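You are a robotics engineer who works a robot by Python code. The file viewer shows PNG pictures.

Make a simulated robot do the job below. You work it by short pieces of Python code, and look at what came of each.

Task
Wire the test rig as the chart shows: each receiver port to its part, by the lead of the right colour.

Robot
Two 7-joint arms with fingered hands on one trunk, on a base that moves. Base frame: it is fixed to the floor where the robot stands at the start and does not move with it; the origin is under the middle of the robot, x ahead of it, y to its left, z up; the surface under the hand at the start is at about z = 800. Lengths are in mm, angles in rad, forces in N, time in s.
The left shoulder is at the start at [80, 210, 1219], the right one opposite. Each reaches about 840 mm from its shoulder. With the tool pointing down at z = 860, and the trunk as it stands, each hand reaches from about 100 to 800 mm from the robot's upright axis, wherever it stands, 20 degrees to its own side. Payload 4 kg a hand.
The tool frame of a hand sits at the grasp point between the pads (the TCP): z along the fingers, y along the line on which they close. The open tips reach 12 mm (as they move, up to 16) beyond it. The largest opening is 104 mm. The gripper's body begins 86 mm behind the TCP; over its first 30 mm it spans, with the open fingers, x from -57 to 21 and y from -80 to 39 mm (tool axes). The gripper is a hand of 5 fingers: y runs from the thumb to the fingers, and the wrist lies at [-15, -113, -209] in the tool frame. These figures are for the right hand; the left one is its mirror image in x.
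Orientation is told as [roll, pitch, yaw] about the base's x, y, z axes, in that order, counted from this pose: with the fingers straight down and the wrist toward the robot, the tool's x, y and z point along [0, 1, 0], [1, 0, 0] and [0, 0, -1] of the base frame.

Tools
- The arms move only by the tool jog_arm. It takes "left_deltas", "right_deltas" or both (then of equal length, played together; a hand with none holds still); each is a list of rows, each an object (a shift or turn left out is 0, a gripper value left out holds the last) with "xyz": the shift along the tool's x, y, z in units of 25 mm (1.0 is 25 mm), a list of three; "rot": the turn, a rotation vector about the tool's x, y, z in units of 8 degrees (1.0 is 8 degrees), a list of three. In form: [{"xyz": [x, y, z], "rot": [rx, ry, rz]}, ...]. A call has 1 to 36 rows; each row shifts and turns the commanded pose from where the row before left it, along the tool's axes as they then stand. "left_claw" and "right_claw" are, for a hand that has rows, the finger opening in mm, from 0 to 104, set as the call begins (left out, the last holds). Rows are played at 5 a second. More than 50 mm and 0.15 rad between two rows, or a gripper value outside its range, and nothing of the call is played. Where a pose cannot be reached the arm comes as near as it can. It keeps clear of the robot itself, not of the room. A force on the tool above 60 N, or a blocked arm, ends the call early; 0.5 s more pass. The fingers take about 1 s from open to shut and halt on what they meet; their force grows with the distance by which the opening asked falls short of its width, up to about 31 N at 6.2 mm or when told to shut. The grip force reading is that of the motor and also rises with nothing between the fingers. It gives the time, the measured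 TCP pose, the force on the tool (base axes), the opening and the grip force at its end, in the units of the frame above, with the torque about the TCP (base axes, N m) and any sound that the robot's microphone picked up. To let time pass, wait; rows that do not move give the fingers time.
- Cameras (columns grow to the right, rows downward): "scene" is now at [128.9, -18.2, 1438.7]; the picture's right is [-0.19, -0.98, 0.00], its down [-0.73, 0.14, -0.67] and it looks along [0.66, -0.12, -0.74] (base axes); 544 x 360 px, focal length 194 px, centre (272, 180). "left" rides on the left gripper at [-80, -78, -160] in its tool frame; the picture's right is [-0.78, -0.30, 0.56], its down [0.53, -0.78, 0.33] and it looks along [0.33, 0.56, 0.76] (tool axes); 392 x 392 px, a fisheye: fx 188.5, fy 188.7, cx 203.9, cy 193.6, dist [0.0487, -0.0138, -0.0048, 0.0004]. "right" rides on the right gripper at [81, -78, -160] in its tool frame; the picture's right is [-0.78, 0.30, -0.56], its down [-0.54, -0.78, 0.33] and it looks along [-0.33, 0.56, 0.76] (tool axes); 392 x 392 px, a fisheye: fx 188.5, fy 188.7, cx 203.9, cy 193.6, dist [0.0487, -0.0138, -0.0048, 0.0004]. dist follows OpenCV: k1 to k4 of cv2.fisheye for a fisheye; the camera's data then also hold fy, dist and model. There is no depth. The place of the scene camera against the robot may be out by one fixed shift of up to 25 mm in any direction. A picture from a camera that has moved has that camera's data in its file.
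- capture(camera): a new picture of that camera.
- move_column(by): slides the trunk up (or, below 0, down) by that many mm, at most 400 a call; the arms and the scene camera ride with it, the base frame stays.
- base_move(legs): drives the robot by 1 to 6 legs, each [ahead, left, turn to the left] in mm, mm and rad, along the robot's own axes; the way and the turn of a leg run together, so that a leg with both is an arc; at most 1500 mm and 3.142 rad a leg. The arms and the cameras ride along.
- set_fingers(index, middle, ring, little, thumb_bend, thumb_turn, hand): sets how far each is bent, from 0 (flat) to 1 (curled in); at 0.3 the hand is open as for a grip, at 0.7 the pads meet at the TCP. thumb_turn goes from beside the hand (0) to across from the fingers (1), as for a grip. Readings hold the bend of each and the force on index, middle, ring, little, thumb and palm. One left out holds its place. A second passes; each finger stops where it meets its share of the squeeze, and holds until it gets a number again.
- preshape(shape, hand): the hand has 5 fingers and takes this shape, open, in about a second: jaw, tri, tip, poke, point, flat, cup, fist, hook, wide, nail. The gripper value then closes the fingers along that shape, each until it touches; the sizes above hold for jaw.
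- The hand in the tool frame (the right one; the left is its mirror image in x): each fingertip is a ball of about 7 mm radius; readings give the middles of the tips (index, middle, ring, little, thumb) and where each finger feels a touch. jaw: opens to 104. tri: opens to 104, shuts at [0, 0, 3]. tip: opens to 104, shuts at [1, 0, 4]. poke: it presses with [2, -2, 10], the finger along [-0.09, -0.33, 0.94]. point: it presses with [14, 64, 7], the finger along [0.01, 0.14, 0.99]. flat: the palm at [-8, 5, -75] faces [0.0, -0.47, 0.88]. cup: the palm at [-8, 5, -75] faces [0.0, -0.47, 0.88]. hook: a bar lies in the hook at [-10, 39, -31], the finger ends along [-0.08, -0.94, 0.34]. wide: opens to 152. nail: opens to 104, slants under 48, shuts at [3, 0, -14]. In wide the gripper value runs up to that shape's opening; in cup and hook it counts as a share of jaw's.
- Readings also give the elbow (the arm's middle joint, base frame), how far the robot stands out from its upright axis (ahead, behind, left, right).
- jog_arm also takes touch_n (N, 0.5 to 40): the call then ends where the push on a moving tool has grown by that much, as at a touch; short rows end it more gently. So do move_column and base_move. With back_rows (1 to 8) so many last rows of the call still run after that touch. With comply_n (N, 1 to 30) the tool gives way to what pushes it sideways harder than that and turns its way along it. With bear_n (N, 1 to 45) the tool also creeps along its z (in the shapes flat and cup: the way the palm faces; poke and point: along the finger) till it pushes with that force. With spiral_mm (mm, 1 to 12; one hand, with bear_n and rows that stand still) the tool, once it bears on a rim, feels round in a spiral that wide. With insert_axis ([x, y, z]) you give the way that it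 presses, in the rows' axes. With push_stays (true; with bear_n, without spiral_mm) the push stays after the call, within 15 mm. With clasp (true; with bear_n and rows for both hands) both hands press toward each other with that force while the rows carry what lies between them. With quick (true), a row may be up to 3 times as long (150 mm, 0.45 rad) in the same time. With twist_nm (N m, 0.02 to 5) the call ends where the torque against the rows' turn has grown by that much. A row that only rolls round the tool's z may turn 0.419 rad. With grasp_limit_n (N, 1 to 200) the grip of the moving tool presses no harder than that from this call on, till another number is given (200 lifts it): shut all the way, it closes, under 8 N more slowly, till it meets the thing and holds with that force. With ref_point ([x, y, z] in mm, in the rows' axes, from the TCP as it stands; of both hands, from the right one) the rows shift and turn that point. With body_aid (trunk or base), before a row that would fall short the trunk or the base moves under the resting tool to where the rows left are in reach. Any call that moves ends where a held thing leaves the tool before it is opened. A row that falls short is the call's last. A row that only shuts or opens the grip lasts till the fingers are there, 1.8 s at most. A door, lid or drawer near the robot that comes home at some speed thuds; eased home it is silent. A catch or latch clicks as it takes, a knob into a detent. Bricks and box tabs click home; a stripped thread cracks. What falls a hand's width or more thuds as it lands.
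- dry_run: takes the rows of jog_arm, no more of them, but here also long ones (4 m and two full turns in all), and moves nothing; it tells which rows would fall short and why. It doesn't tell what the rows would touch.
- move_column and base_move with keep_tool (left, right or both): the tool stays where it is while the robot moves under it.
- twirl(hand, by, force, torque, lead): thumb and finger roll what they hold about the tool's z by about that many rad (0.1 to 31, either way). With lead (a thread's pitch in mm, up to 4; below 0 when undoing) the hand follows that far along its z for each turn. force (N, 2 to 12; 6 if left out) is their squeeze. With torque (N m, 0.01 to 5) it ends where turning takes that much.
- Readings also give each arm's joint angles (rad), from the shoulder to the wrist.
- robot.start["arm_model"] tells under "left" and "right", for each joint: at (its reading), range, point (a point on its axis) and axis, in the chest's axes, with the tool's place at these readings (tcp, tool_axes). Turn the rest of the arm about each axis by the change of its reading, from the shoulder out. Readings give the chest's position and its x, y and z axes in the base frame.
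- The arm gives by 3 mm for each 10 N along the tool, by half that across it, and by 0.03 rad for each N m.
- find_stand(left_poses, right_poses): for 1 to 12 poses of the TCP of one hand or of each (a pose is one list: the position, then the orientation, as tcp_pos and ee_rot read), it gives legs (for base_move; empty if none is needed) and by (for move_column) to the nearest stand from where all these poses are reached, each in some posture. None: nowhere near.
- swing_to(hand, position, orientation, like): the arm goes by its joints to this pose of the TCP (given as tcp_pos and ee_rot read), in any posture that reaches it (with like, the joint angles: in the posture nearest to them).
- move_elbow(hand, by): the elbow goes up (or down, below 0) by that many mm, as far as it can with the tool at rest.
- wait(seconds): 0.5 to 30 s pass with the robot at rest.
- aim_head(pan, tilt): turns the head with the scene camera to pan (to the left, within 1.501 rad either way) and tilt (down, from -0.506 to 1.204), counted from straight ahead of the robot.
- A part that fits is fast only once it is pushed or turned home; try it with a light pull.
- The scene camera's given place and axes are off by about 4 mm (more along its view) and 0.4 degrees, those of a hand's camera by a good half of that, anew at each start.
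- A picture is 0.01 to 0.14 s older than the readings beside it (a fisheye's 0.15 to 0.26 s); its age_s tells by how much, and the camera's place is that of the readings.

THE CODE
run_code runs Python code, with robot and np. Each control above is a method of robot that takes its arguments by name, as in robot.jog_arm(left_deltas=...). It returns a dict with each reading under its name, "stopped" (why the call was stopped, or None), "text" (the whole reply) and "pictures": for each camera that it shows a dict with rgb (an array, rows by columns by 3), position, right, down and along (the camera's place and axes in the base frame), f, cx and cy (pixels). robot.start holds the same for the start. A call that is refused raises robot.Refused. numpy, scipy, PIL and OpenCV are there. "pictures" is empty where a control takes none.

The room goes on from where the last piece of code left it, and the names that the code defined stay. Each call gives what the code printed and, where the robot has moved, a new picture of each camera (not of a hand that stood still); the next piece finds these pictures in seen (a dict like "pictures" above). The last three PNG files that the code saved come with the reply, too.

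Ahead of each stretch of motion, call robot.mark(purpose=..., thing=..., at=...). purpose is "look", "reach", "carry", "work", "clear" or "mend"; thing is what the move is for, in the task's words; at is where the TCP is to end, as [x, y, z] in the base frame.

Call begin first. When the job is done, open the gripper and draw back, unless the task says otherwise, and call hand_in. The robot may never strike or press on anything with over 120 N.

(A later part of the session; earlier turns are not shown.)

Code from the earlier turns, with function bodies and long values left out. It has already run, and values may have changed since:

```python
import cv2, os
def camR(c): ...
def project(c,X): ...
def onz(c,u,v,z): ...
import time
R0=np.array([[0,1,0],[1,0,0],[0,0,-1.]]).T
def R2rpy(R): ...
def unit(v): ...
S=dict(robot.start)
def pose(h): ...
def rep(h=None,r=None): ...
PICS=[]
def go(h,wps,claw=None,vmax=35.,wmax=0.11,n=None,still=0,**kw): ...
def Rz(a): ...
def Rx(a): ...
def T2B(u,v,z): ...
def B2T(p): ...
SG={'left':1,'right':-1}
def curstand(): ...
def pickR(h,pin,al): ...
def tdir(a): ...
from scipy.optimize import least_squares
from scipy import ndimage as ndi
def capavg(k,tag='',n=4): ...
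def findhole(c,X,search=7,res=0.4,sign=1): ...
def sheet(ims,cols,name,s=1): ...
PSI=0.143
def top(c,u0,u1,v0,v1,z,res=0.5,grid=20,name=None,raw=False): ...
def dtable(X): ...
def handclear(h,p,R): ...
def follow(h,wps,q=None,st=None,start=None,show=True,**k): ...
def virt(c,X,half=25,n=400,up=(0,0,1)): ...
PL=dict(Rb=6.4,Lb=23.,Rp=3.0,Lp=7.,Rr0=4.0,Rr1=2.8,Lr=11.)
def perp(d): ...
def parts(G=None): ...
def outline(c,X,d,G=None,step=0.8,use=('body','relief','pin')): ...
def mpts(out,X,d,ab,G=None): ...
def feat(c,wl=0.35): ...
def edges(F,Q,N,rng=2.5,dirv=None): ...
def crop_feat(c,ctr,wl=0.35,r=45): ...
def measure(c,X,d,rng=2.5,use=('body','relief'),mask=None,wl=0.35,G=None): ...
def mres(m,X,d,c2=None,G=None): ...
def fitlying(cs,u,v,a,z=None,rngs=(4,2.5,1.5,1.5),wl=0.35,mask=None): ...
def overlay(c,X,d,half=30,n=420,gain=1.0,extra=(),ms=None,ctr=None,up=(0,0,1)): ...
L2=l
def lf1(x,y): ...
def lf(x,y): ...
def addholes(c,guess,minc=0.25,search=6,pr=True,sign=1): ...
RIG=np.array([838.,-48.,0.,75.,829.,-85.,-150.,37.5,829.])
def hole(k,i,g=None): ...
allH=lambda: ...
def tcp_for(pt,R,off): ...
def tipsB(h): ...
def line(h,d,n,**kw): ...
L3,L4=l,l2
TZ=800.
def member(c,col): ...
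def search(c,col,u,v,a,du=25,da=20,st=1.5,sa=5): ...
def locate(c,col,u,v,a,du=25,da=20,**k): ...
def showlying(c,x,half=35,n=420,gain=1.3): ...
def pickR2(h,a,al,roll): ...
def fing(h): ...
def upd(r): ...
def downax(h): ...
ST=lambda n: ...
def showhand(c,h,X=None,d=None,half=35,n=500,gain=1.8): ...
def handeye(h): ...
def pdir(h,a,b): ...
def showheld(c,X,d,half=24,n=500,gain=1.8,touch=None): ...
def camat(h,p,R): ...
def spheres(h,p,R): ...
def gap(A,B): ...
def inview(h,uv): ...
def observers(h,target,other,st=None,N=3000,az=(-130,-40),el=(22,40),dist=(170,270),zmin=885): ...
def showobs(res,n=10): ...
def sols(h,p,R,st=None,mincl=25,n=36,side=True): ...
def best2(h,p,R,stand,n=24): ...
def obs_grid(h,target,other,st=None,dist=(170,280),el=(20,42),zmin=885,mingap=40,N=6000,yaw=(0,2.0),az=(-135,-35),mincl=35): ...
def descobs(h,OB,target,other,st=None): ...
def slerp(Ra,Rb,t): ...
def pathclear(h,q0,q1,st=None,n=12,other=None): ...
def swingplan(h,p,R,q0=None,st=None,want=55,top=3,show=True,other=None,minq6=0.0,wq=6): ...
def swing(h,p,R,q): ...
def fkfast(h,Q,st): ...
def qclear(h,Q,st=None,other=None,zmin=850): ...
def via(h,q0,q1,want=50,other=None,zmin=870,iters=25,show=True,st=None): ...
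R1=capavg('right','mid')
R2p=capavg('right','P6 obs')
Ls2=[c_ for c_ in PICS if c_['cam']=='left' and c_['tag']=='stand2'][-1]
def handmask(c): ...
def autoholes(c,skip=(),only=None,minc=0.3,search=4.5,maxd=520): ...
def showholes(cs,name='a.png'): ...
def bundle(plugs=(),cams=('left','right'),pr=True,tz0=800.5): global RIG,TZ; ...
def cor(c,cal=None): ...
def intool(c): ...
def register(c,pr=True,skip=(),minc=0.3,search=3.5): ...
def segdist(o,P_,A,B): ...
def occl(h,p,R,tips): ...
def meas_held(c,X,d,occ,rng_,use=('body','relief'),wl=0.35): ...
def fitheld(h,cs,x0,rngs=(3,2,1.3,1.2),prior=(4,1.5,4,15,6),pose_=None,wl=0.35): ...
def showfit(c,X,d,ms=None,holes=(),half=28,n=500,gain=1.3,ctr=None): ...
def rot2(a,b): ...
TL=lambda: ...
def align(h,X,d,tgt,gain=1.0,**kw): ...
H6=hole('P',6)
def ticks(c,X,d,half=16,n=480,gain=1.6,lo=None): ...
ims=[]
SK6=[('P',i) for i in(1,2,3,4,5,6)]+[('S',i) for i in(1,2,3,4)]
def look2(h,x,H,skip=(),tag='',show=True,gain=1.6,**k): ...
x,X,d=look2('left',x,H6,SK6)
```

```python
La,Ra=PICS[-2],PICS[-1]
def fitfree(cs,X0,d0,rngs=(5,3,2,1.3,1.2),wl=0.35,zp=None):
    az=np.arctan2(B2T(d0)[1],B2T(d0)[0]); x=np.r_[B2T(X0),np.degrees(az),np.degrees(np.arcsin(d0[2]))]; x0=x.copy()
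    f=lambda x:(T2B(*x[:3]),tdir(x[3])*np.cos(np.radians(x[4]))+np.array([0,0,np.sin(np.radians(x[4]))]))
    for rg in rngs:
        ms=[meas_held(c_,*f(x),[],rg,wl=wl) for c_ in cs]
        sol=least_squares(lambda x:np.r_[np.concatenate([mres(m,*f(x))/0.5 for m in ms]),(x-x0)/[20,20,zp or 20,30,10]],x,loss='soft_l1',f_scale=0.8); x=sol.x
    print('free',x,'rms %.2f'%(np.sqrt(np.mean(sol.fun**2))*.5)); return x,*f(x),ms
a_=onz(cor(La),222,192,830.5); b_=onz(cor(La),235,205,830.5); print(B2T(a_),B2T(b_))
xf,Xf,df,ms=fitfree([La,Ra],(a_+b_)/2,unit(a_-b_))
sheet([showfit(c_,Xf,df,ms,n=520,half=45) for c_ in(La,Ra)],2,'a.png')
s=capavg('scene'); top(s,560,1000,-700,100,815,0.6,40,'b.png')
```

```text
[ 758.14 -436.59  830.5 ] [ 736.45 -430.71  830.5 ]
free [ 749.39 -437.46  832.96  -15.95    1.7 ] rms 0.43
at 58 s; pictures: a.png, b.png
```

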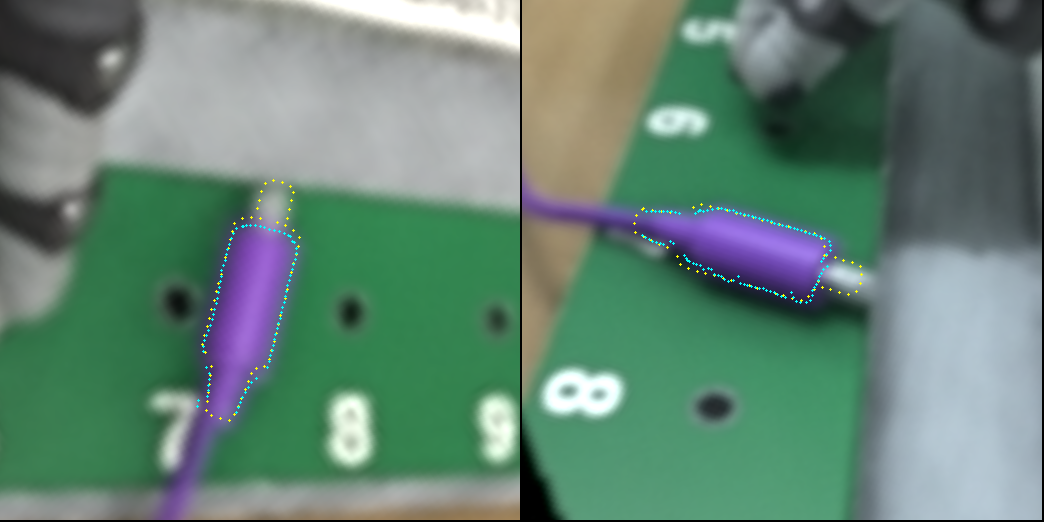

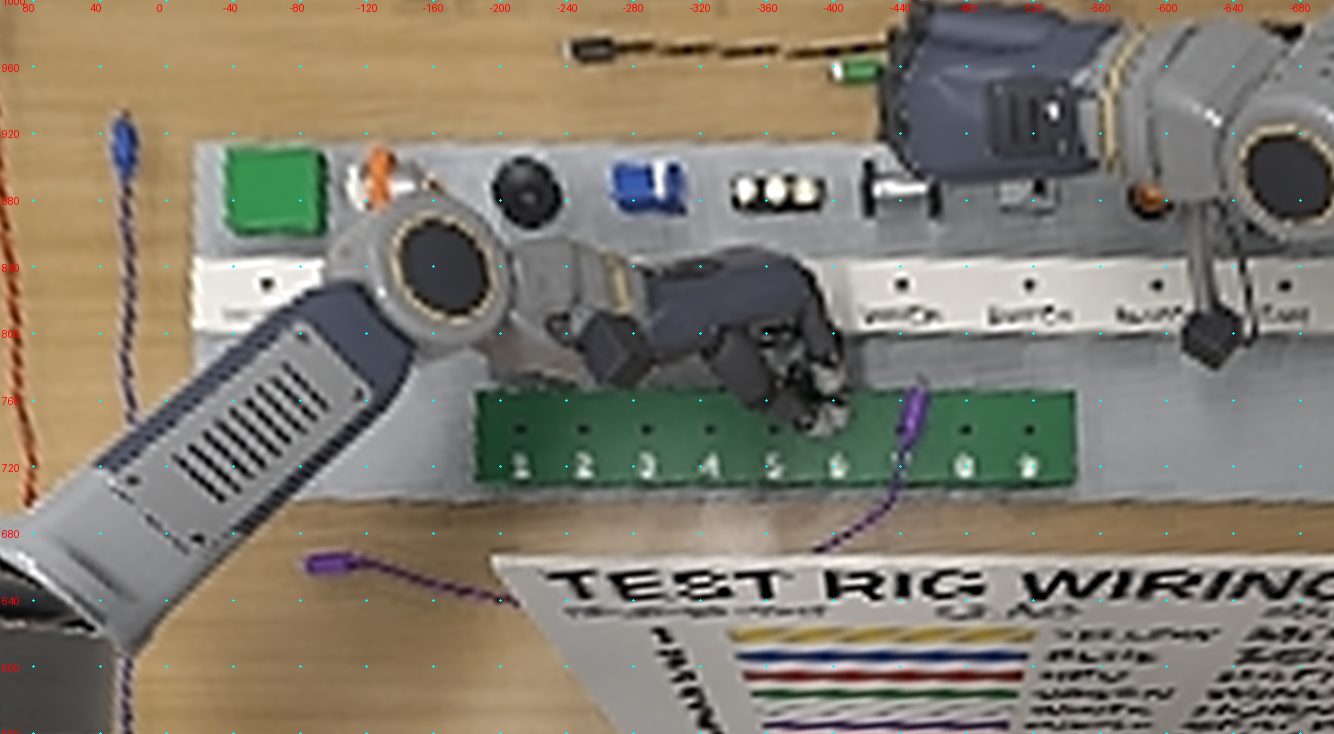

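```python
ZR=RIG[8]
x1,e,_=fitlying([La],749.5,-437.5,-16,ZR+PL['Rb'],rngs=(2.5,1.5,1.2)); x2,e2,_=fitlying([Ra],749.5,-437.5,-16,ZR+PL['Rb'],rngs=(3,2,1.2),wl=0.1); print(x1,e,x2,e2)
xp=x1
Rn=pickR('left',tdir(xp[2]),0.0); NP=np.array([-3,0,-14.])
gp_=T2B(xp[0],xp[1],ZR+8)+6.5*tdir(xp[2])
hovp=tcp_for(gp_+[0,0,45],Rn,NP)
q=swingplan('left',hovp,Rn,other=('right',*pose('right')))
follow('left',[(pose('left')[0]+[0,0,30],pose('left')[1]),(hovp,Rn)])
# handover station
def stationA(h,P_,tilt,yaw):
    """picker: plug along its x, pin toward the little finger; tilt from upright"""
    return Rz(PSI+yaw)@Rx(-SG[h]*tilt)@R0
def stationB(hA,RA):
    e=RA@np.array([SG[hA],0,0.]); y=-RA[:,2]; return np.c_[np.cross(y,e),y,e]
for tilt in(90,70,55):
  for yaw in (0,-0.4):
    for P_ in (T2B(870,-400,960),T2B(870,-400,920)):
        RA=stationA('left',P_,np.radians(tilt),yaw); RB=stationB('left',RA); e=RB[:,2]
        pA=tcp_for(P_,RA,NP); pB=tcp_for(P_-14*e,RB,np.array([-2.5,0,3.5]))
        a=best2('left',pA,RA,curstand()); b=best2('right',pB,RB,curstand()); sA=spheres('left',pA,RA); sB=spheres('right',pB,RB)
        print(tilt,yaw,B2T(P_),'e',B2T(e),'A',int(a[0]),a[1],'low %.0f'%(sA[0][:,2]-sA[1]).min(),'B',int(b[0]),b[1],'gap %.0f'%gap((sA[0][:6],sA[1][:6]),(sB[0][:6],sB[1][:6])))
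```

```text
[ 748.12 -438.77  -17.37] 0.2950559573116196 [ 751.04 -435.22  -15.77] 0.2986536785418951
q [ 0.76  0.83 -2.03  1.63  1.31 -0.84 -0.98] E [ 706.  -64. 1145.] cl [84. 89. 92. 89. 85. 83. 81. 79. 79. 78. 79. 79.]
q [ 0.8   0.76 -1.99  1.63  1.26 -0.91 -1.01] E [ 688.  -67. 1129.] cl [84. 90. 92. 89. 85. 83. 81. 79. 78. 78. 79. 79.]
q [ 0.71  0.9  -2.07  1.63  1.37 -0.76 -0.95] E [ 724.  -63. 1161.] cl [84. 89. 92. 88. 85. 82. 81. 79. 79. 78. 79. 79.]
tcp path [[750.0, -386.0, 841.0], [749.0, -391.0, 842.0], [751.0, -398.0, 845.0], [754.0, -409.0, 850.0], [757.0, -423.0, 856.0], [759.0, -441.0, 864.0]] low [831. 831. 832. 833. 834. 835. 837. 839. 842. 845. 849. 854.] gap [70. 66. 62. 59. 57. 52. 47. 43. 40. 37. 32. 30.]
clear [87, 82, 78, 75, 72, 69, 67, 65, 63, 62, 61, 61, 61, 62, 63, 63] max dq 0.11 elbow [ 690.14   31.27 1129.17] q [ 0.8   0.76 -1.99  1.63  1.26 -0.91 -1.01]
90 0 [ 870. -400.  960.] e [ 0.  0. -1.] A 18 [-0.87 -0.27  0.68  1.33  2.15 -0.9  -0.59] low 886 B 151 [ 0.36  1.49 -2.06  1.6   1.82 -0.49 -0.55] gap 35
90 0 [ 870. -400.  920.] e [ 0.  0. -1.] A -21 [-0.35 -0.14  0.38  1.14  1.97 -1.09 -0.65] low 846 B 151 [ 0.34  1.39 -2.1   1.52  1.79 -0.45 -0.6 ] gap 35
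90 -0.4 [ 870. -400.  960.] e [ 0.  0. -1.] A 18 [ 1.18  0.25 -1.35  1.07  1.96 -1.32 -0.44] low 886 B 141 [ 0.37  1.47 -2.08  1.75  1.   -0.5   0.55] gap 35
90 -0.4 [ 870. -400.  920.] e [ 0.  0. -1.] A -21 [ 0.6   0.18 -0.55  0.86  1.75 -1.46 -0.55] low 846 B 135 [ 0.36  1.37 -2.13  1.67  0.89 -0.46  0.58] gap 35
70 0 [ 870. -400.  960.] e [ 0.    0.34 -0.94] A 74 [-1.42 -0.58  0.83  1.6   2.16 -0.37 -0.48] low 918 B 149 [ 0.62  1.28 -2.06  1.58  2.42 -0.41 -1.41] gap 35
70 0 [ 870. -400.  920.] e [ 0.    0.34 -0.94] A 46 [-1.18 -0.41  0.78  1.45  2.   -0.56 -0.54] low 878 B 136 [ 0.59  1.19 -2.1   1.48  2.5  -0.41 -1.57] gap 35
70 -0.4 [ 870. -400.  960.] e [ 0.13  0.32 -0.94] A 86 [ 1.4   0.42 -1.73  1.36  1.83 -1.03 -0.35] low 918 B 112 [ 0.68  1.24 -2.15  1.81  0.27 -0.21  0.88] gap 35
70 -0.4 [ 870. -400.  920.] e [ 0.13  0.32 -0.94] A 46 [ 1.33  0.25 -1.48  1.21  1.66 -1.18 -0.46] low 878 B 89 [ 0.79  0.98 -2.09  1.71  0.77 -0.24  0.12] gap 35
55 0 [ 870. -400.  960.] e [-0.    0.57 -0.82] A 60 [-1.43 -0.59  0.85  1.77  1.1  -0.36  0.43] low 932 B 117 [ 0.78  1.05 -2.02  1.46  2.69 -0.61 -1.89] gap 35
55 0 [ 870. -400.  920.] e [-0.    0.57 -0.82] A 61 [-1.43 -0.55  0.82  1.63  1.35 -0.3   0.13] low 892 B 102 [ 0.75  0.98 -2.04  1.34  2.74 -0.65 -2.01] gap 35
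55 -0.4 [ 870. -400.  960.] e [ 0.22  0.53 -0.82] A 134 [ 1.15  0.94 -2.1   1.56  2.23 -0.44 -0.4 ] low 932 B 23 [ 1.21  0.67 -2.05  1.74  1.65 -0.36 -1.14] gap 35
55 -0.4 [ 870. -400.  920.] e [ 0.22  0.53 -0.82] A 94 [ 1.34  0.56 -1.9   1.42  1.75 -0.76 -0.34] low 892 B 19 [ 1.22  0.62 -2.09  1.61  1.91 -0.35 -1.46] gap 35
at 58 s; pictures: none, as the robot has not moved
```

```python
RA=stationA('left',None,np.radians(70),-0.4); RB=stationB('left',RA)
waitp=T2B(880,-560,1010)
q=swingplan('right',waitp,RB,other=('left',*pose('left')),want=70,minq6=0.25)
robot.mark(purpose='mend',thing='the dropped plug of the purple lead',at=list(waitp))
swing('right',waitp,RB,q); rep('right')
upd(robot.preshape(shape='tri',hand='right'))
upd(robot.jog_arm(right_deltas=ST(5),right_claw=26)); print(S['right_fingertips'],S['right_bend'])
robot.mark(purpose='mend',thing='the dropped plug of the purple lead',at=list(tcp_for(gp_,Rn,NP)))
go('left',[(pose('left')[0]+[0,0,30],slerp(pose('left')[1],Rn,0.1)),(hovp+[0,0,5],slerp(pose('left')[1],Rn,0.6))]); rep('left')
upd(robot.preshape(shape='nail',hand='left'))
go('left',[(hovp,Rn)],claw=24,n=7); rep('left'); print(S['left_fingertips'],S['left_bend'])
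time.sleep(0.3); La=capavg('left','nail hover'); Ra=capavg('right','nail hover'); register(La,skip=[('P',7)]); register(Ra,skip=[('P',7)])
p,R=pose('left'); tp=tipsB('left')
sheet([overlay(intool(La),np.array([0,0,60.]),np.array([1.,0,0]),40,600,1.4,[(t,7,(0,255,0)) for t in La['tips'][[0,4]]],ctr=NP,up=(0,0,-1)),overlay(intool(Ra),np.array([0,0,90.]),np.array([0,0,1.]),40,600,1.4,[(t,7,(0,255,0)) for t in Ra['tips'][[0,1,4]]],ctr=np.array([0,0,3.]),up=(0,0,-1))],2,'a.png')
```

```text
q [ 1.36  1.06 -1.9   1.85  1.76 -0.67 -0.98] E [ 591. -916. 1198.] cl [ 75.  79.  82.  85.  88.  92.  96. 100. 104. 109. 113. 117.]
q [ 1.33  1.13 -1.95  1.85  1.85 -0.59 -1.02] E [ 602. -925. 1220.] cl [ 76.  81.  84.  89.  93.  98. 103. 108. 112. 117. 118. 118.]
q [ 1.39  0.98 -1.85  1.85  1.68 -0.76 -0.96] E [ 581. -905. 1177.] cl [ 74.  76.  79.  81.  83.  86.  89.  92.  95.  99. 102. 106.]
tcp path [[920.0, -471.0, 913.0], [920.0, -494.0, 928.0], [915.0, -514.0, 945.0], [907.0, -532.0, 965.0], [895.0, -547.0, 987.0], [881.0, -560.0, 1011.0]] low [894. 900. 907. 914. 922. 930. 939. 949. 959. 970. 982. 994.] gap [ 85.  99. 113. 126. 138. 151. 163. 172. 181. 189. 198. 206.]
right p [ 952.2 -429.1 1011.1] rpy [0.002, -0.35, 1.312] F [0.5, -0.3, 0.3] T [0.01, -0.05, 0.02] w 23.3 gf 0.1 ff [0.0, 0.1, 0.0, 0.1, 0.0, 0.0] elb [706.5, -816.7, 1188.4] q [1.363, 1.018, -1.874, 1.854, 1.716, -0.707, -0.955]
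stopped None clock 59.6 chest [533.4, -376.4, 1339.3] base [532.1, -372.0, 0.145]
[[7.8, 20.4, 4.4], [-8.5, 20.7, 3.2], [-24.9, -6.2, -55.6], [-36.8, -8.1, -62.5], [-0.4, -20.0, 2.0]] [0.6, 0.6, 0.95, 0.96, 0.63, 1.0]
left p [ 814.7 -327.7  867. ] rpy [-0.297, -0.065, -1.254] F [-0.5, 0.4, -0.5] T [-0.02, -0.01, -0.02] w 0.3 gf 16.0 ff [0.1, 0.1, 0.0, 0.0, 0.0, 0.0] elb [637.2, 29.1, 1105.2] q [1.033, 0.667, -1.995, 1.606, 1.323, -0.909, -0.728]
stopped None clock 65.3 chest [533.8, -376.8, 1339.3] base [532.1, -372.0, 0.145]
TEXT: ["left joints allow a turn about the tool's z of: [2.094, -3.142]"]
left p [ 811.8 -328.8  865.1] rpy [0.001, 0.004, -1.732] F [-0.8, 0.3, 0.4] T [0.01, 0.01, -0.01] w 23.8 gf 0.2 ff [0.0, 0.1, 0.1, 0.0, 0.1, 0.0] elb [679.8, 28.7, 1124.2] q [0.848, 0.742, -1.988, 1.651, 1.232, -0.942, -1.018]
stopped None clock 68.1 chest [533.8, -376.9, 1339.3] base [532.1, -372.0, 0.145]
TEXT: ["left joints allow a turn about the tool's z of: [1.571, -4.189]"]
[[-3.1, 15.9, -14.1], [8.5, -4.3, -48.4], [24.6, -7.2, -55.9], [36.3, -8.2, -61.0], [-1.8, -20.7, -15.4]] [0.72, 0.94, 0.96, 0.96, 0.5, 1.0]
left holes ['S5', 'P3', 'P4', 'P5', 'P6'] err [0.12 0.17 0.35 0.11 0.1 ] shift [0.4 2.1 0.4] [-0.1  0.8  0.7]
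right holes ['S6', 'S7', 'S8', 'S9', 'P8'] err [0.12 0.16 0.08 0.23 0.2 ] shift [-1.  -0.1  1. ] [ 0.5 -0.6  0. ]
at 68 s; pictures: scene, right, left, a.png
```

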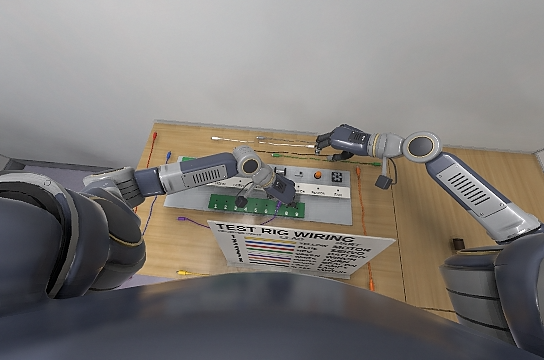

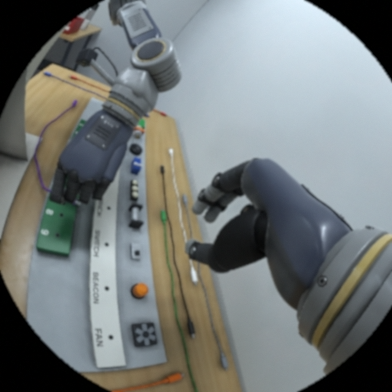

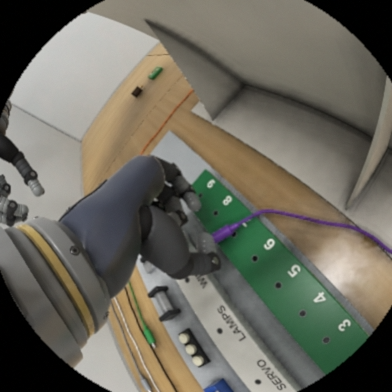

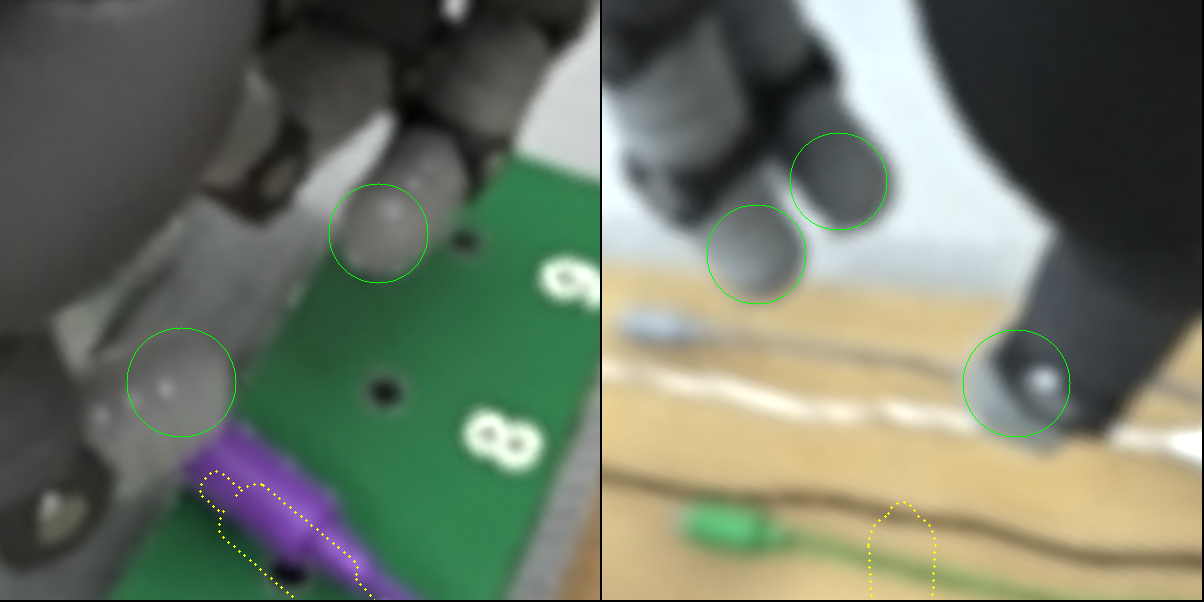

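```python
def maskhand(c):
    HM=ndi.binary_dilation(handmask(c),iterations=0) if False else None
    ct=cor(intool(c)); tp=c['tips']; U=[(project(ct,t),r_*190/np.linalg.norm(t-ct['position'])) for t,r_ in((tp[0],8.5),(tp[4],9.5),(tp[4]+[0,-10,0],10.5))]
    return lambda Q:np.all([np.linalg.norm(Q-u,axis=1)>r_ for u,r_ in U],0).astype(float)
x1,e,_=fitlying([La],749.5,-437.5,-16,ZR+PL['Rb'],rngs=(3,2,1.5,1.2),mask=maskhand(La)); print(x1,e)
def truepose(c):
    """hand pose that follows from the registered camera"""
    h=c['cam']; c2=cor(c); ct=cor(intool(c)); R=camR(c2).T@camR(ct); return c2['position']-R@ct['position'],R
pt,Rt=truepose(La); print(pt-pose('left')[0],R2rpy(Rt)-S['left_ee_rot'])
NP=np.mean(np.array(S['left_fingertips'])[[0,4]],0); print(NP)
sheet([overlay(La,T2B(x1[0],x1[1],ZR+PL['Rb']),tdir(x1[2]),30,500,1.3)],1,'a.png')
def moveto(h,tgt_p,tgt_R,cur,wps=(),**kw):
    """move so that the hand, now truly at cur, gets to the target"""
    p,R=pose(h); M=R@cur[1].T; f=lambda q,Q:(p+M@(q-cur[0]),M@Q)
    return go(h,[f(*w) for w in wps]+[f(tgt_p,tgt_R)],**kw)
gp_=T2B(x1[0],x1[1],ZR+8)+6.0*tdir(x1[2]); Rn=pickR('left',tdir(x1[2]),0.0)
moveto('left',tcp_for(gp_+[0,0,4],Rn,NP),Rn,(pt,Rt),vmax=15); fing('left')
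r=upd(robot.jog_arm(left_deltas=ST(8),bear_n=3)); fing('left')
r=upd(robot.jog_arm(left_deltas=ST(6),left_claw=0,grasp_limit_n=7,bear_n=3)); rep('left'); fing('left')
time.sleep(0.3); g1=capavg('left','nail shut')
def intoolview(c,ctr,half=30,n=500,gain=1.4,X=None,d=None,tips=(0,4),touch=None):
    im=overlay(intool(c),np.array([0,0,500.]) if X is None else X,np.array([0,0,1.]) if d is None else d,half,n,gain,[(t,7,(0,255,0)) for t in c['tips'][list(tips)]]+[(np.array(t),0.4,(255,0,0)) for t in (touch or []) if t is not None],ctr=np.array(ctr,float),up=(0,0,-1)); return im
sheet([intoolview(g1,NP,touch=S.get('left_touch'))],1,'b.png')
```

```text
[ 756.77 -436.54  -16.63] 0.2495261323606895
[-1.94 -0.54 -1.05] [-0. -0.  0.]
[ -2.45  -2.4  -14.75]
tips [-1.5, 19.3, -14.1] [-2.4, -19.5, -14.5] touch None ff [0.1, 0.0, 0.1, 0.0, 0.0, 0.1] w 22.9 gf 0.1 meanF None world [ 757.73 -459.55  834.8   768.05 -422.13  835.21]
tips [-3.3, 18.8, -13.9] [-3.9, -19.8, -14.9] touch [[-6.2, 15.4, -6.8], None, None, None, [-2.6, -20.4, -6.9]] ff [3.0, 0.1, 0.0, 0.0, 0.5, 0.1] w 24.3 gf 0.0 meanF [0.36, 0.21, 1.79] world [ 758.2  -458.41  831.25  768.74 -421.27  832.17]
left p [ 819.4 -329.1  816.6] rpy [-0.003, 0.0, -1.72] F [-0.3, 0.3, 1.0] T [-0.05, 0.02, 0.03] w 8.9 gf 7.0 ff [6.7, 0.0, 0.1, 0.0, 5.2, 0.1] elb [678.4, 13.7, 1112.3] q [0.812, 0.681, -1.991, 1.47, 1.279, -0.864, -1.157]
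stopped None clock 73.3 chest [533.2, -376.8, 1340.3] base [532.1, -372.0, 0.145]
TEXT: ["left joints allow a turn about the tool's z of: [1.571, -1.047]"]
tips [-3.3, 10.6, -15.6] [-1.9, -13.0, -15.8] touch [[-3.7, 6.8, -13.7], None, None, None, [-3.8, -6.4, -16.0]] ff [6.7, 0.0, 0.1, 0.0, 5.2, 0.1] w 8.9 gf 7.0 meanF [0.05, -0.69, 2.85] world [ 757.97 -451.73  832.21  766.11 -429.53  832.41]
at 73 s; pictures: scene, left, a.png, b.png
```

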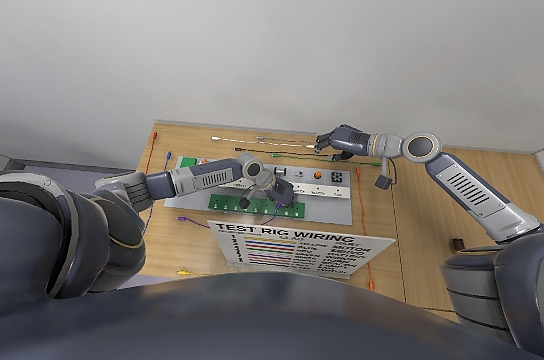

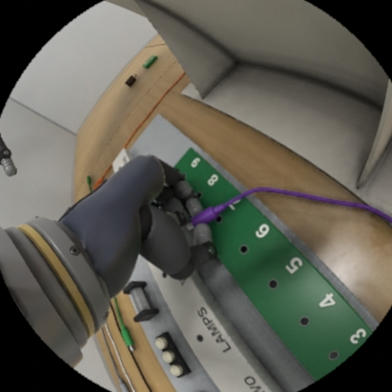

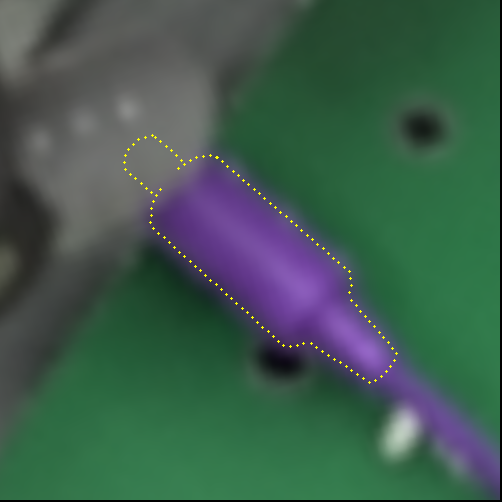

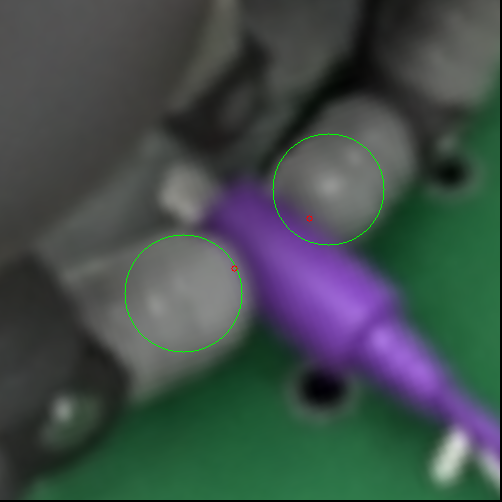

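```python
robot.mark(purpose='carry',thing='the purple plug, to the right hand',at=list(T2B(870,-390,950)))
r=line('left',[0,0,32],4,tail=ST(1)); rep('left'); fing('left')
time.sleep(0.3); g2=capavg('left','nail lifted')
def fitown(c,x0,prior=(5,2,1.5,12,10),rngs=(3,2,1.3,1.2),wl=0.35,nail=True):
    """plug in the hand's own picture: middle (tool axes), pitch, sideways angle"""
    h=c['cam']; ct=intool(c); ti,th=c['tips'][0],c['tips'][4]
    occ=[(ti,ti+[0,16,-3],7.),(th,th+[0,-18,2],8.),(th+[0,-22,2],th+[0,-45,-30],11)]
    x=np.array(x0,float); x0=x.copy(); f=lambda x:(x[:3],pdir(h,x[3],x[4]))
    for rg in rngs:
        ms=[meas_held(ct,*f(x),occ,rg,wl=wl)]
        sol=least_squares(lambda x:np.r_[mres(ms[0],*f(x))/0.5,(x-x0)/prior],x,loss='soft_l1',f_scale=0.8); x=sol.x
    print('own',x,'sd',np.sqrt(np.diag(np.linalg.inv(sol.jac.T@sol.jac))).round(1),'rms %.2f'%(np.sqrt(np.mean(sol.fun**2))*.5)); return x
xa1=fitown(g1,[-8,-1,-14,0,0]); xa=fitown(g2,xa1)
sheet([intoolview(c_,NP,X=x_[:3],d=pdir('left',*x_[3:]),touch=S.get('left_touch')) for c_,x_ in((g1,xa1),(g2,xa))],2,'a.png')
```

```text
left p [ 820.9 -327.6  849.2] rpy [-0.001, 0.002, -1.72] F [0.5, 0.1, -0.1] T [0.0, 0.02, -0.02] w 8.5 gf 6.6 ff [5.3, 0.0, 0.0, 0.0, 5.3, 0.1] elb [680.4, 22.7, 1122.0] q [0.824, 0.726, -1.972, 1.574, 1.26, -0.918, -1.07]
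stopped None clock 74.5 chest [533.2, -376.7, 1340.3] base [532.1, -372.0, 0.145]
TEXT: ["left joints allow a turn about the tool's z of: [1.571, -4.014]"]
tips [-4.2, 9.5, -13.8] [-1.9, -13.0, -15.8] touch [[-4.7, 5.1, -13.7], None, None, None, [-2.8, -6.7, -16.3]] ff [5.3, 0.0, 0.0, 0.0, 5.3, 0.1] w 8.5 gf 6.6 meanF None world [ 759.08 -449.16  862.99  767.77 -428.28  865.03]
own [ -8.9   -1.47 -14.65  -0.93   0.85] sd [0.6 0.7 1.2 5.1 2.9] rms 0.10
own [ -9.81  -2.5  -15.81   1.04   2.47] sd [0.7 0.8 1.4 4.7 2.6] rms 0.18
at 75 s; pictures: scene, left, a.png
```

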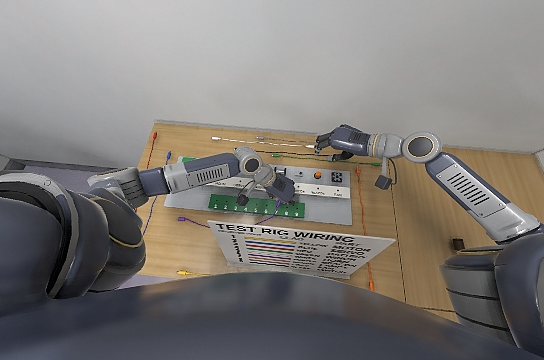

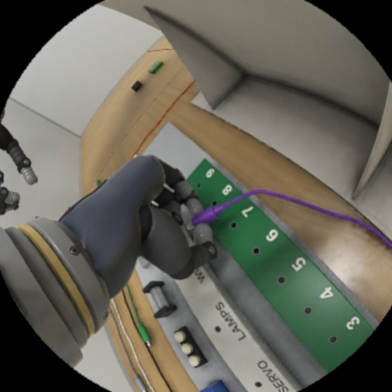

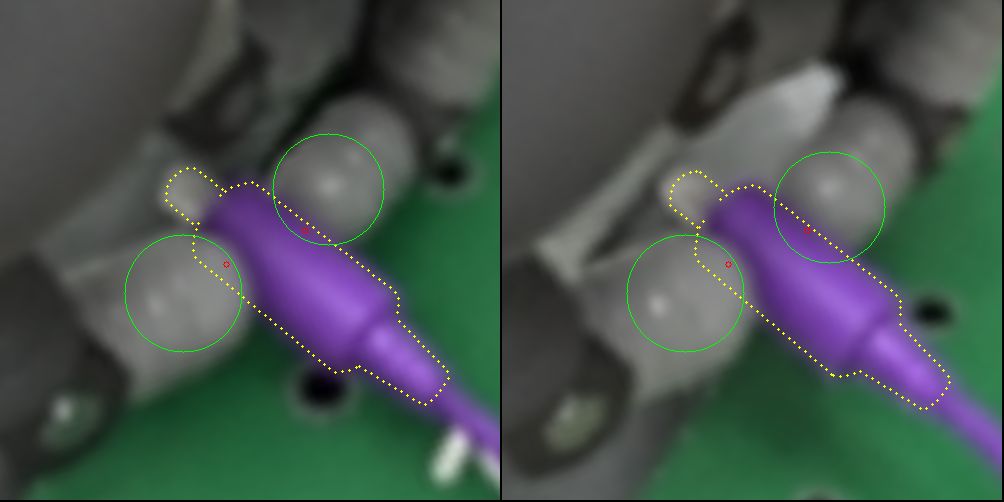

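```python
STN=T2B(832,-300,918)
for yaw in(-0.4,-0.25):
    RA=stationA('left',None,np.radians(70),yaw); RB=stationB('left',RA); e=RB[:,2]
    pA=tcp_for(STN,RA,xa[:3]); CB=np.array([-0.3,-1.5,3.5]); pB=tcp_for(STN-7*e,RB,CB)
    qa=swingplan('left',pA,RA,want=60,top=2); qb=swingplan('right',pB-45*RB[:,0]-12*e,RB,want=70,top=2,minq6=0.25,other=('left',pA,RA))
```

```text
q [ 1.61  0.5  -1.78  1.16  1.95 -1.26 -0.62] E [ 528.  -88. 1079.] cl [ 91.  97. 103. 107.  99.  91.  82.  74.  65.  57.  48.  39.]
q [ 1.58  0.55 -1.85  1.16  2.05 -1.21 -0.64] E [ 532.  -72. 1088.] cl [ 92.  98. 104. 106.  98.  89.  81.  73.  64.  56.  47.  39.]
tcp path [[773.0, -413.0, 847.0], [779.0, -393.0, 850.0], [787.0, -377.0, 858.0], [799.0, -360.0, 870.0], [814.0, -339.0, 886.0], [831.0, -312.0, 904.0]] low [838. 837. 837. 839. 842. 846. 852. 859. 864. 865. 867. 870.] gap []
q [ 0.21  1.33 -2.29  1.59  2.64  0.35 -1.14] E [ 839. -728. 1283.] cl [113. 115. 118. 121. 122. 120. 118. 116. 113. 111. 109. 108.]
q [ 0.15  1.39 -2.35  1.59  2.55  0.39 -0.97] E [ 846. -713. 1300.] cl [113. 116. 119. 121. 120. 118. 115. 113. 111. 110. 108. 108.]
tcp path [[879.0, -497.0, 1011.0], [874.0, -448.0, 1004.0], [869.0, -407.0, 991.0], [866.0, -373.0, 975.0], [867.0, -346.0, 956.0], [872.0, -323.0, 940.0]] low [995. 993. 990. 985. 980. 973. 965. 956. 948. 939. 931. 924.] gap [207. 183. 162. 142. 123. 104.  86.  68.  52.  37.  24.  14.]
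q [ 1.72  0.62 -2.07  1.26  2.21 -1.01 -0.69] E [ 508.  -57. 1102.] cl [ 91.  97. 103. 104.  95.  87.  79.  71.  62.  54.  46.  39.]
q [ 1.67  0.67 -2.11  1.26  2.32 -0.96 -0.73] E [ 516.  -41. 1112.] cl [ 92.  97. 101. 103.  95.  86.  78.  70.  62.  54.  46.  39.]
tcp path [[766.0, -415.0, 849.0], [768.0, -399.0, 853.0], [776.0, -384.0, 862.0], [791.0, -367.0, 874.0], [811.0, -344.0, 889.0], [833.0, -312.0, 904.0]] low [838. 837. 838. 841. 845. 850. 856. 862. 867. 868. 869. 870.] gap []
q [ 0.45  0.91 -1.83  1.5   1.13 -0.34 -0.27] E [ 761. -775. 1160.] cl [110. 109. 109. 108. 107. 103.  99.  95.  92.  89.  87.  85.]
q [ 0.42  0.98 -1.9   1.5   1.11 -0.27 -0.16] E [ 776. -775. 1178.] cl [111. 110. 111. 112. 112. 109. 106. 104. 102. 100.  99.  98.]
tcp path [[895.0, -524.0, 998.0], [904.0, -488.0, 984.0], [907.0, -449.0, 971.0], [904.0, -406.0, 960.0], [894.0, -362.0, 950.0], [875.0, -317.0, 940.0]] low [989. 981. 974. 968. 961. 955. 949. 944. 938. 933. 928. 924.] gap [219. 203. 186. 169. 151. 132. 113.  92.  70.  48.  27.  14.]
at 75 s; pictures: none, as the robot has not moved
```

```python
RA=stationA('left',None,np.radians(70),-0.28); RB=stationB('left',RA); e=RB[:,2]
pA=tcp_for(STN,RA,xa[:3]); pB=tcp_for(STN-7*e,RB,CB)
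qa=swingplan('left',pA,RA,want=60,show=False)
swing('left',pA,RA,qa); rep('left'); fing('left')
preB=pB-50*RB[:,0]-16*e-8*RB[:,1]
qb=swingplan('right',preB,RB,want=70,top=1,minq6=0.25,other=('left',pA,RA))
robot.mark(purpose='reach',thing='the purple plug in the left hand',at=list(pB))
swing('right',preB,RB,qb); rep('right')
time.sleep(0.3); La=capavg('left','ho1'); Ra=capavg('right','ho1')
xa=fitown(La,xa)
p,R=pose('left'); X=p+R@xa[:3]; d=R@pdir('left',*xa[3:])
sheet([showfit(c_,X,d,n=620,half=60,ctr=X-15*d) for c_ in(La,Ra)],2,'a.png')
```

```text
left p [ 866.3 -188.7  903.1] rpy [-1.222, -0.001, -0.136] F [0.0, 0.7, -0.4] T [0.02, -0.02, -0.01] w 8.4 gf 6.5 ff [5.3, 0.0, 0.0, 0.0, 5.3, 0.0] elb [510.7, -14.6, 1084.6] q [1.768, 0.531, -1.953, 1.236, 2.033, -1.134, -0.625]
stopped None clock 79.1 chest [532.4, -377.1, 1340.2] base [532.1, -372.0, 0.145]
tips [-4.2, 9.5, -13.8] [-1.9, -13.0, -15.8] touch [[-4.1, 4.9, -14.7], None, None, None, [-3.0, -7.0, -14.6]] ff [5.3, 0.0, 0.0, 0.0, 5.3, 0.0] w 8.4 gf 6.5 meanF None world [ 842.87 -301.76  911.77  821.97 -293.    910.27]
q [ 0.52  0.85 -1.81  1.53  1.08 -0.39 -0.28] E [ 742. -783. 1145.] cl [110. 108. 106. 104. 102.  99.  94.  89.  85.  80.  76.  72.]
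tcp path [[895.0, -525.0, 999.0], [904.0, -490.0, 986.0], [907.0, -453.0, 974.0], [904.0, -412.0, 963.0], [894.0, -370.0, 952.0], [877.0, -328.0, 941.0]] low [990. 983. 976. 970. 964. 958. 952. 946. 941. 935. 930. 925.] gap [219. 204. 188. 171. 154. 136. 118.  97.  76.  55.  34.  17.]
right p [ 913.  -200.4  940.6] rpy [0.001, -0.347, 1.43] F [-0.5, 0.0, -0.8] T [0.02, 0.01, 0.0] w 22.9 gf 0.0 ff [0.0, 0.1, 0.0, 0.1, 0.1, 0.0] elb [842.1, -670.8, 1144.2] q [0.506, 0.84, -1.791, 1.532, 1.056, -0.398, -0.264]
stopped None clock 81.5 chest [533.0, -375.0, 1340.1] base [532.0, -372.0, 0.145]
own [ -9.73  -2.5  -15.35  -2.93   1.69] sd [0.6 0.6 1.1 4.9 2.8] rms 0.13
at 81 s; pictures: scene, right, left, a.png
```

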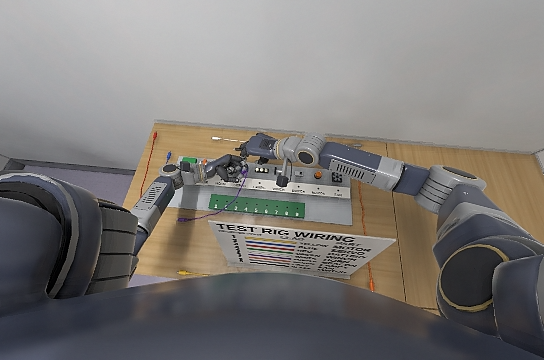

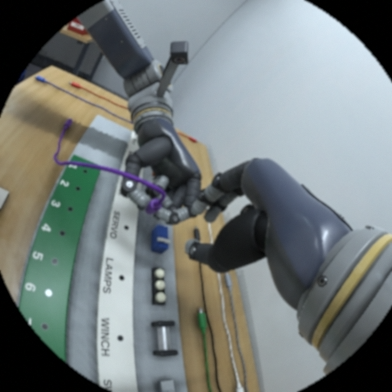

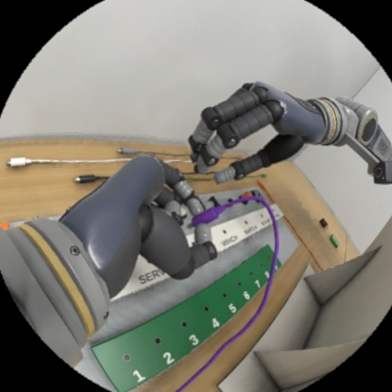

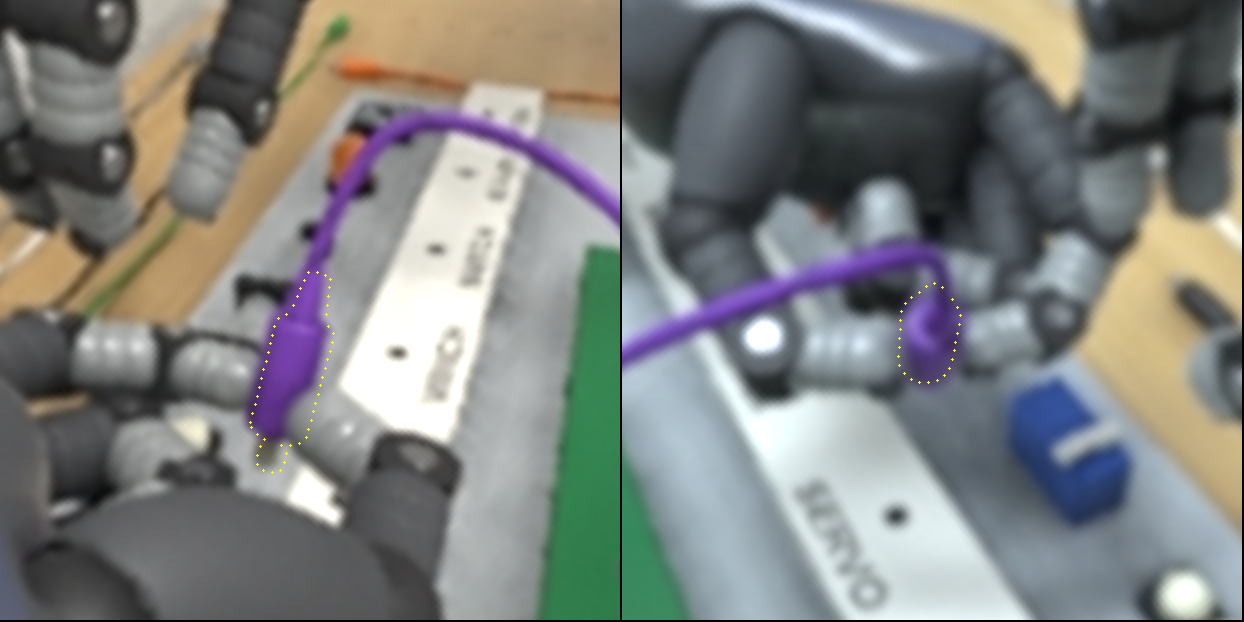

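```python
register(La); register(Ra)
def fitjoint(hA,cA,cB,x0,rngs=(2.5,1.6,1.2,1.2),prior=(3,2,2,8,8),wl=0.35,occB=True):
    """plug held by hA in the nail pinch, seen by both registered cameras"""
    p,R=truepose(cA); ti,th=cA['tips'][0],cA['tips'][4]
    occ=[(p+R@a,p+R@b,r_) for a,b,r_ in [(ti,ti+[0,16,-3],7.),(th,th+[0,-18,2],8.),(th+[0,-22,2],th+[0,-45,-30],11)]]
    if occB:
        pb,Rb=truepose(cB); tb=cB['tips']
        occ+=[(pb+Rb@a,pb+Rb@b,r_) for a,b,r_ in [(tb[0],tb[0]+[0,14,-16],7.5),(tb[1],tb[1]+[0,14,-16],7.5),(tb[4],tb[4]+[0,-14,-18],9.),(tb[4]+[0,-14,-18],tb[4]+[0,-35,-50],11)]]
    x=np.array(x0,float); x0=x.copy(); f=lambda x:(p+R@x[:3],R@pdir(hA,x[3],x[4]))
    for rg in rngs:
        ms=[meas_held(c_,*f(x),occ,rg,wl=wl) for c_ in(cA,cB)]
        sol=least_squares(lambda x:np.r_[np.concatenate([mres(m,*f(x))/0.5 for m in ms]),(x-x0)/prior],x,loss='soft_l1',f_scale=0.8); x=sol.x
    print('joint',x,'sd',np.sqrt(np.diag(np.linalg.inv(sol.jac.T@sol.jac))).round(1),'rms %.2f'%(np.sqrt(np.mean(sol.fun**2))*.5)); return x,*f(x),ms
xa,X,d,ms=fitjoint('left',La,Ra,xa)
cur=truepose(Ra); RB2=rot2(cur[1][:,2],d)@cur[1]; CB=np.array([-0.3,1.0,3.5]); pB=tcp_for(X-7*d,RB2,CB)
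print('in B',cur[1].T@(X-cur[0]),cur[1].T@d)
moveto('right',pB,RB2,cur,wps=[(pB-12*RB2[:,0]-11*d,RB2),(pB-6*d,RB2)],vmax=12,still=1); rep('right'); fing('left')
time.sleep(0.3); La=capavg('left','ho2'); Ra=capavg('right','ho2'); register(La); register(Ra)
xa,X,d,ms=fitjoint('left',La,Ra,xa); cur=truepose(Ra); print('in B',cur[1].T@(X-cur[0]),cur[1].T@d,S['right_fingertips'])
sheet([showfit(c_,X,d,ms,n=560,half=35,ctr=X-5*d) for c_ in(La,Ra)],2,'a.png')
```

```text
left holes ['S7', 'P2', 'P3', 'P4', 'P7'] err [0.25 0.12 0.07 0.1  0.04] shift [-0.2  0.2 -0.8] [-1.5  2.   1.2]
right holes ['S4', 'S5', 'S6', 'P1', 'P2', 'P3', 'P4'] err [0.11 0.07 0.21 0.06 0.08 0.12 0.16] shift [ 0.5 -0.2  0.9] [ 1.8  0.4 -0.7]
joint [ -9.31  -1.86 -14.35  -3.44   1.61] sd [0.2 0.1 0.1 1.  0.7] rms 0.19
in B [47.59  4.48 25.91] [-0.03  0.06  1.  ]
right p [ 866.6 -184.9  929.8] rpy [-0.03, -0.406, 1.435] F [-0.1, 0.9, -0.3] T [-0.01, 0.03, 0.02] w 22.9 gf 0.1 ff [0.0, 0.1, 0.0, 0.0, 0.0, 0.0] elb [792.8, -668.1, 1098.3] q [0.595, 0.614, -1.824, 1.593, 0.75, -0.394, -0.209]
stopped None clock 83.5 chest [532.7, -374.8, 1340.1] base [532.1, -372.0, 0.145]
TEXT: ["right joints allow a turn about the tool's z of: [4.014, -0.175]"]
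tips [-4.0, 9.4, -14.7] [-3.3, -13.0, -15.5] touch [[-3.6, 5.1, -14.4], None, None, None, [-2.6, -7.9, -15.2]] ff [6.1, 0.0, 0.0, 0.1, 6.1, 0.1] w 8.4 gf 6.8 meanF None world [ 843.17 -300.92  911.88  821.93 -293.71  911.5 ]
left holes ['P2', 'P3', 'P4', 'P7'] err [0.1  0.09 0.08 0.09] shift [-0.1  0.1 -0.9] [-0.8  0.7  0.4]
right holes ['S2', 'S3', 'S4', 'S5', 'S6', 'P2', 'P3', 'P4', 'P7'] err [0.27 0.04 0.15 0.09 0.06 0.1  0.02 0.29 0.21] shift [ 0.3 -0.8  0.2] [3.5 2.5 0.8]
joint [ -9.13  -2.68 -13.75  -4.4    1.13] sd [0.2 0.1 0.1 0.8 0.7] rms 0.32
in B [ 0.75  0.64 11.21] [0.01 0.02 1.  ] [[7.8, 20.4, 4.4], [-8.5, 20.7, 3.2], [-24.9, -6.2, -55.6], [-36.8, -8.1, -62.5], [-0.2, -19.6, 2.2]]
at 84 s; pictures: scene, right, a.png
```

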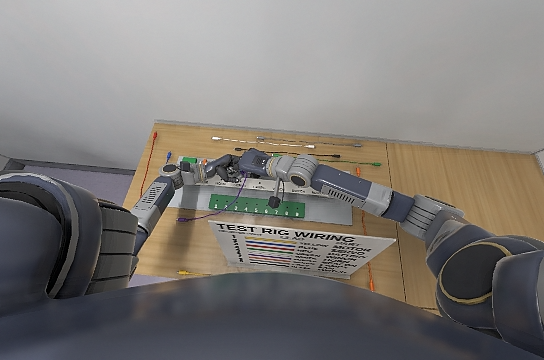

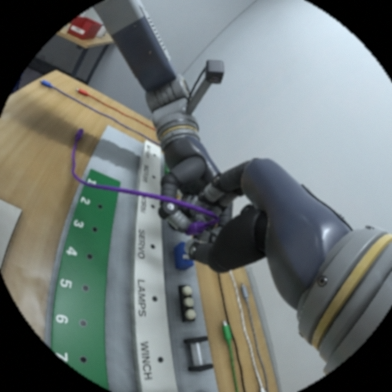

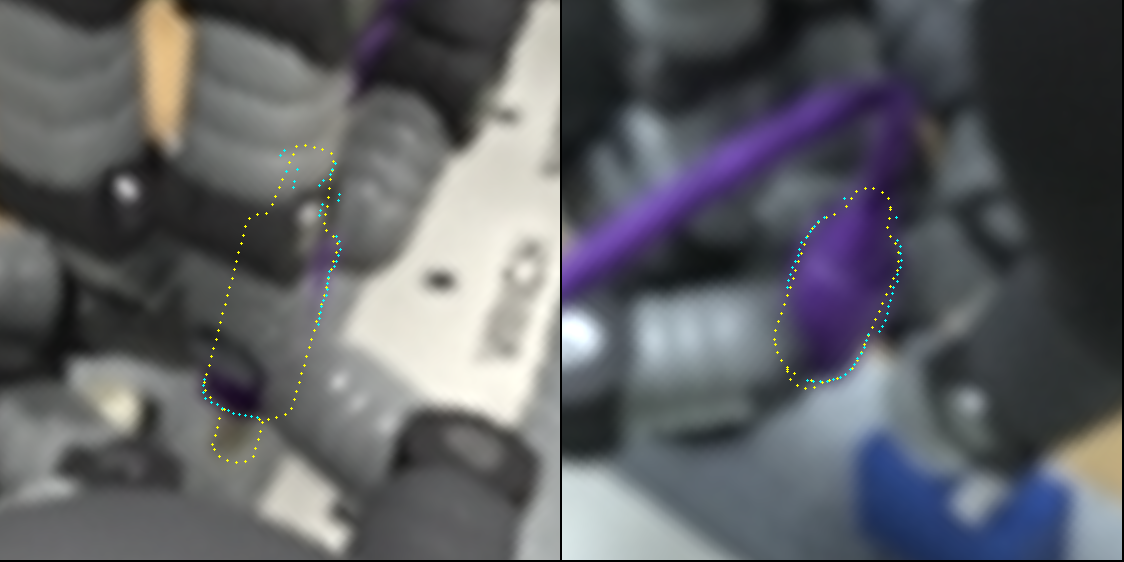

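```python
def fing(h):
    T_=S[h+'_fingertips']; print(h,'tips',T_[0],T_[1] if S[h+'_shape']=='tri' else '',T_[4],'touch',S.get(h+'_touch'),'ff',S[h+'_finger forces'],'w',S[h+'_grip_width'],'gf',S[h+'_finger_force'],'F',S.get(h+'_mean force',S[h+'_ft_force']))
r=upd(robot.jog_arm(right_deltas=[{'xyz':[0.03,0,0.02]}]+ST(5),right_claw=0,grasp_limit_n=12)); print(r['stopped']); fing('right'); fing('left')
time.sleep(0.3); Ra=capavg('right','ho3'); La=capavg('left','ho3')
CP=np.array([0,1.5,10.7])
sheet([intoolview(Ra,[0,0,5],X=CP,d=np.array([0,0,1.]),tips=(0,1,4),gain=2,touch=S.get('right_touch')),intoolview(La,NP,X=xa[:3],d=pdir('left',*xa[3:]),gain=1.6)],2,'a.png')
```

```text
None
right tips [9.3, 8.9, 3.5] [-8.4, 9.5, 4.7] [-0.1, -8.2, 3.0] touch [[5.0, 6.3, 4.4], [-4.8, 7.1, 5.5], None, None, [0.7, -2.7, 4.1]] ff [5.8, 6.1, 0.0, 0.0, 9.7, 0.1] w 1.4 gf 8.7 F [-0.44, -1.0, -0.04]
left tips [-4.0, 9.4, -14.7]  [-3.3, -13.0, -15.5] touch [[-3.7, 4.3, -14.6], None, None, None, [-2.4, -7.8, -15.5]] ff [6.1, 0.0, 0.0, 0.0, 6.1, 0.0] w 8.4 gf 7.1 F [0.32, 1.37, 0.47]
at 86 s; pictures: scene, right, a.png
```

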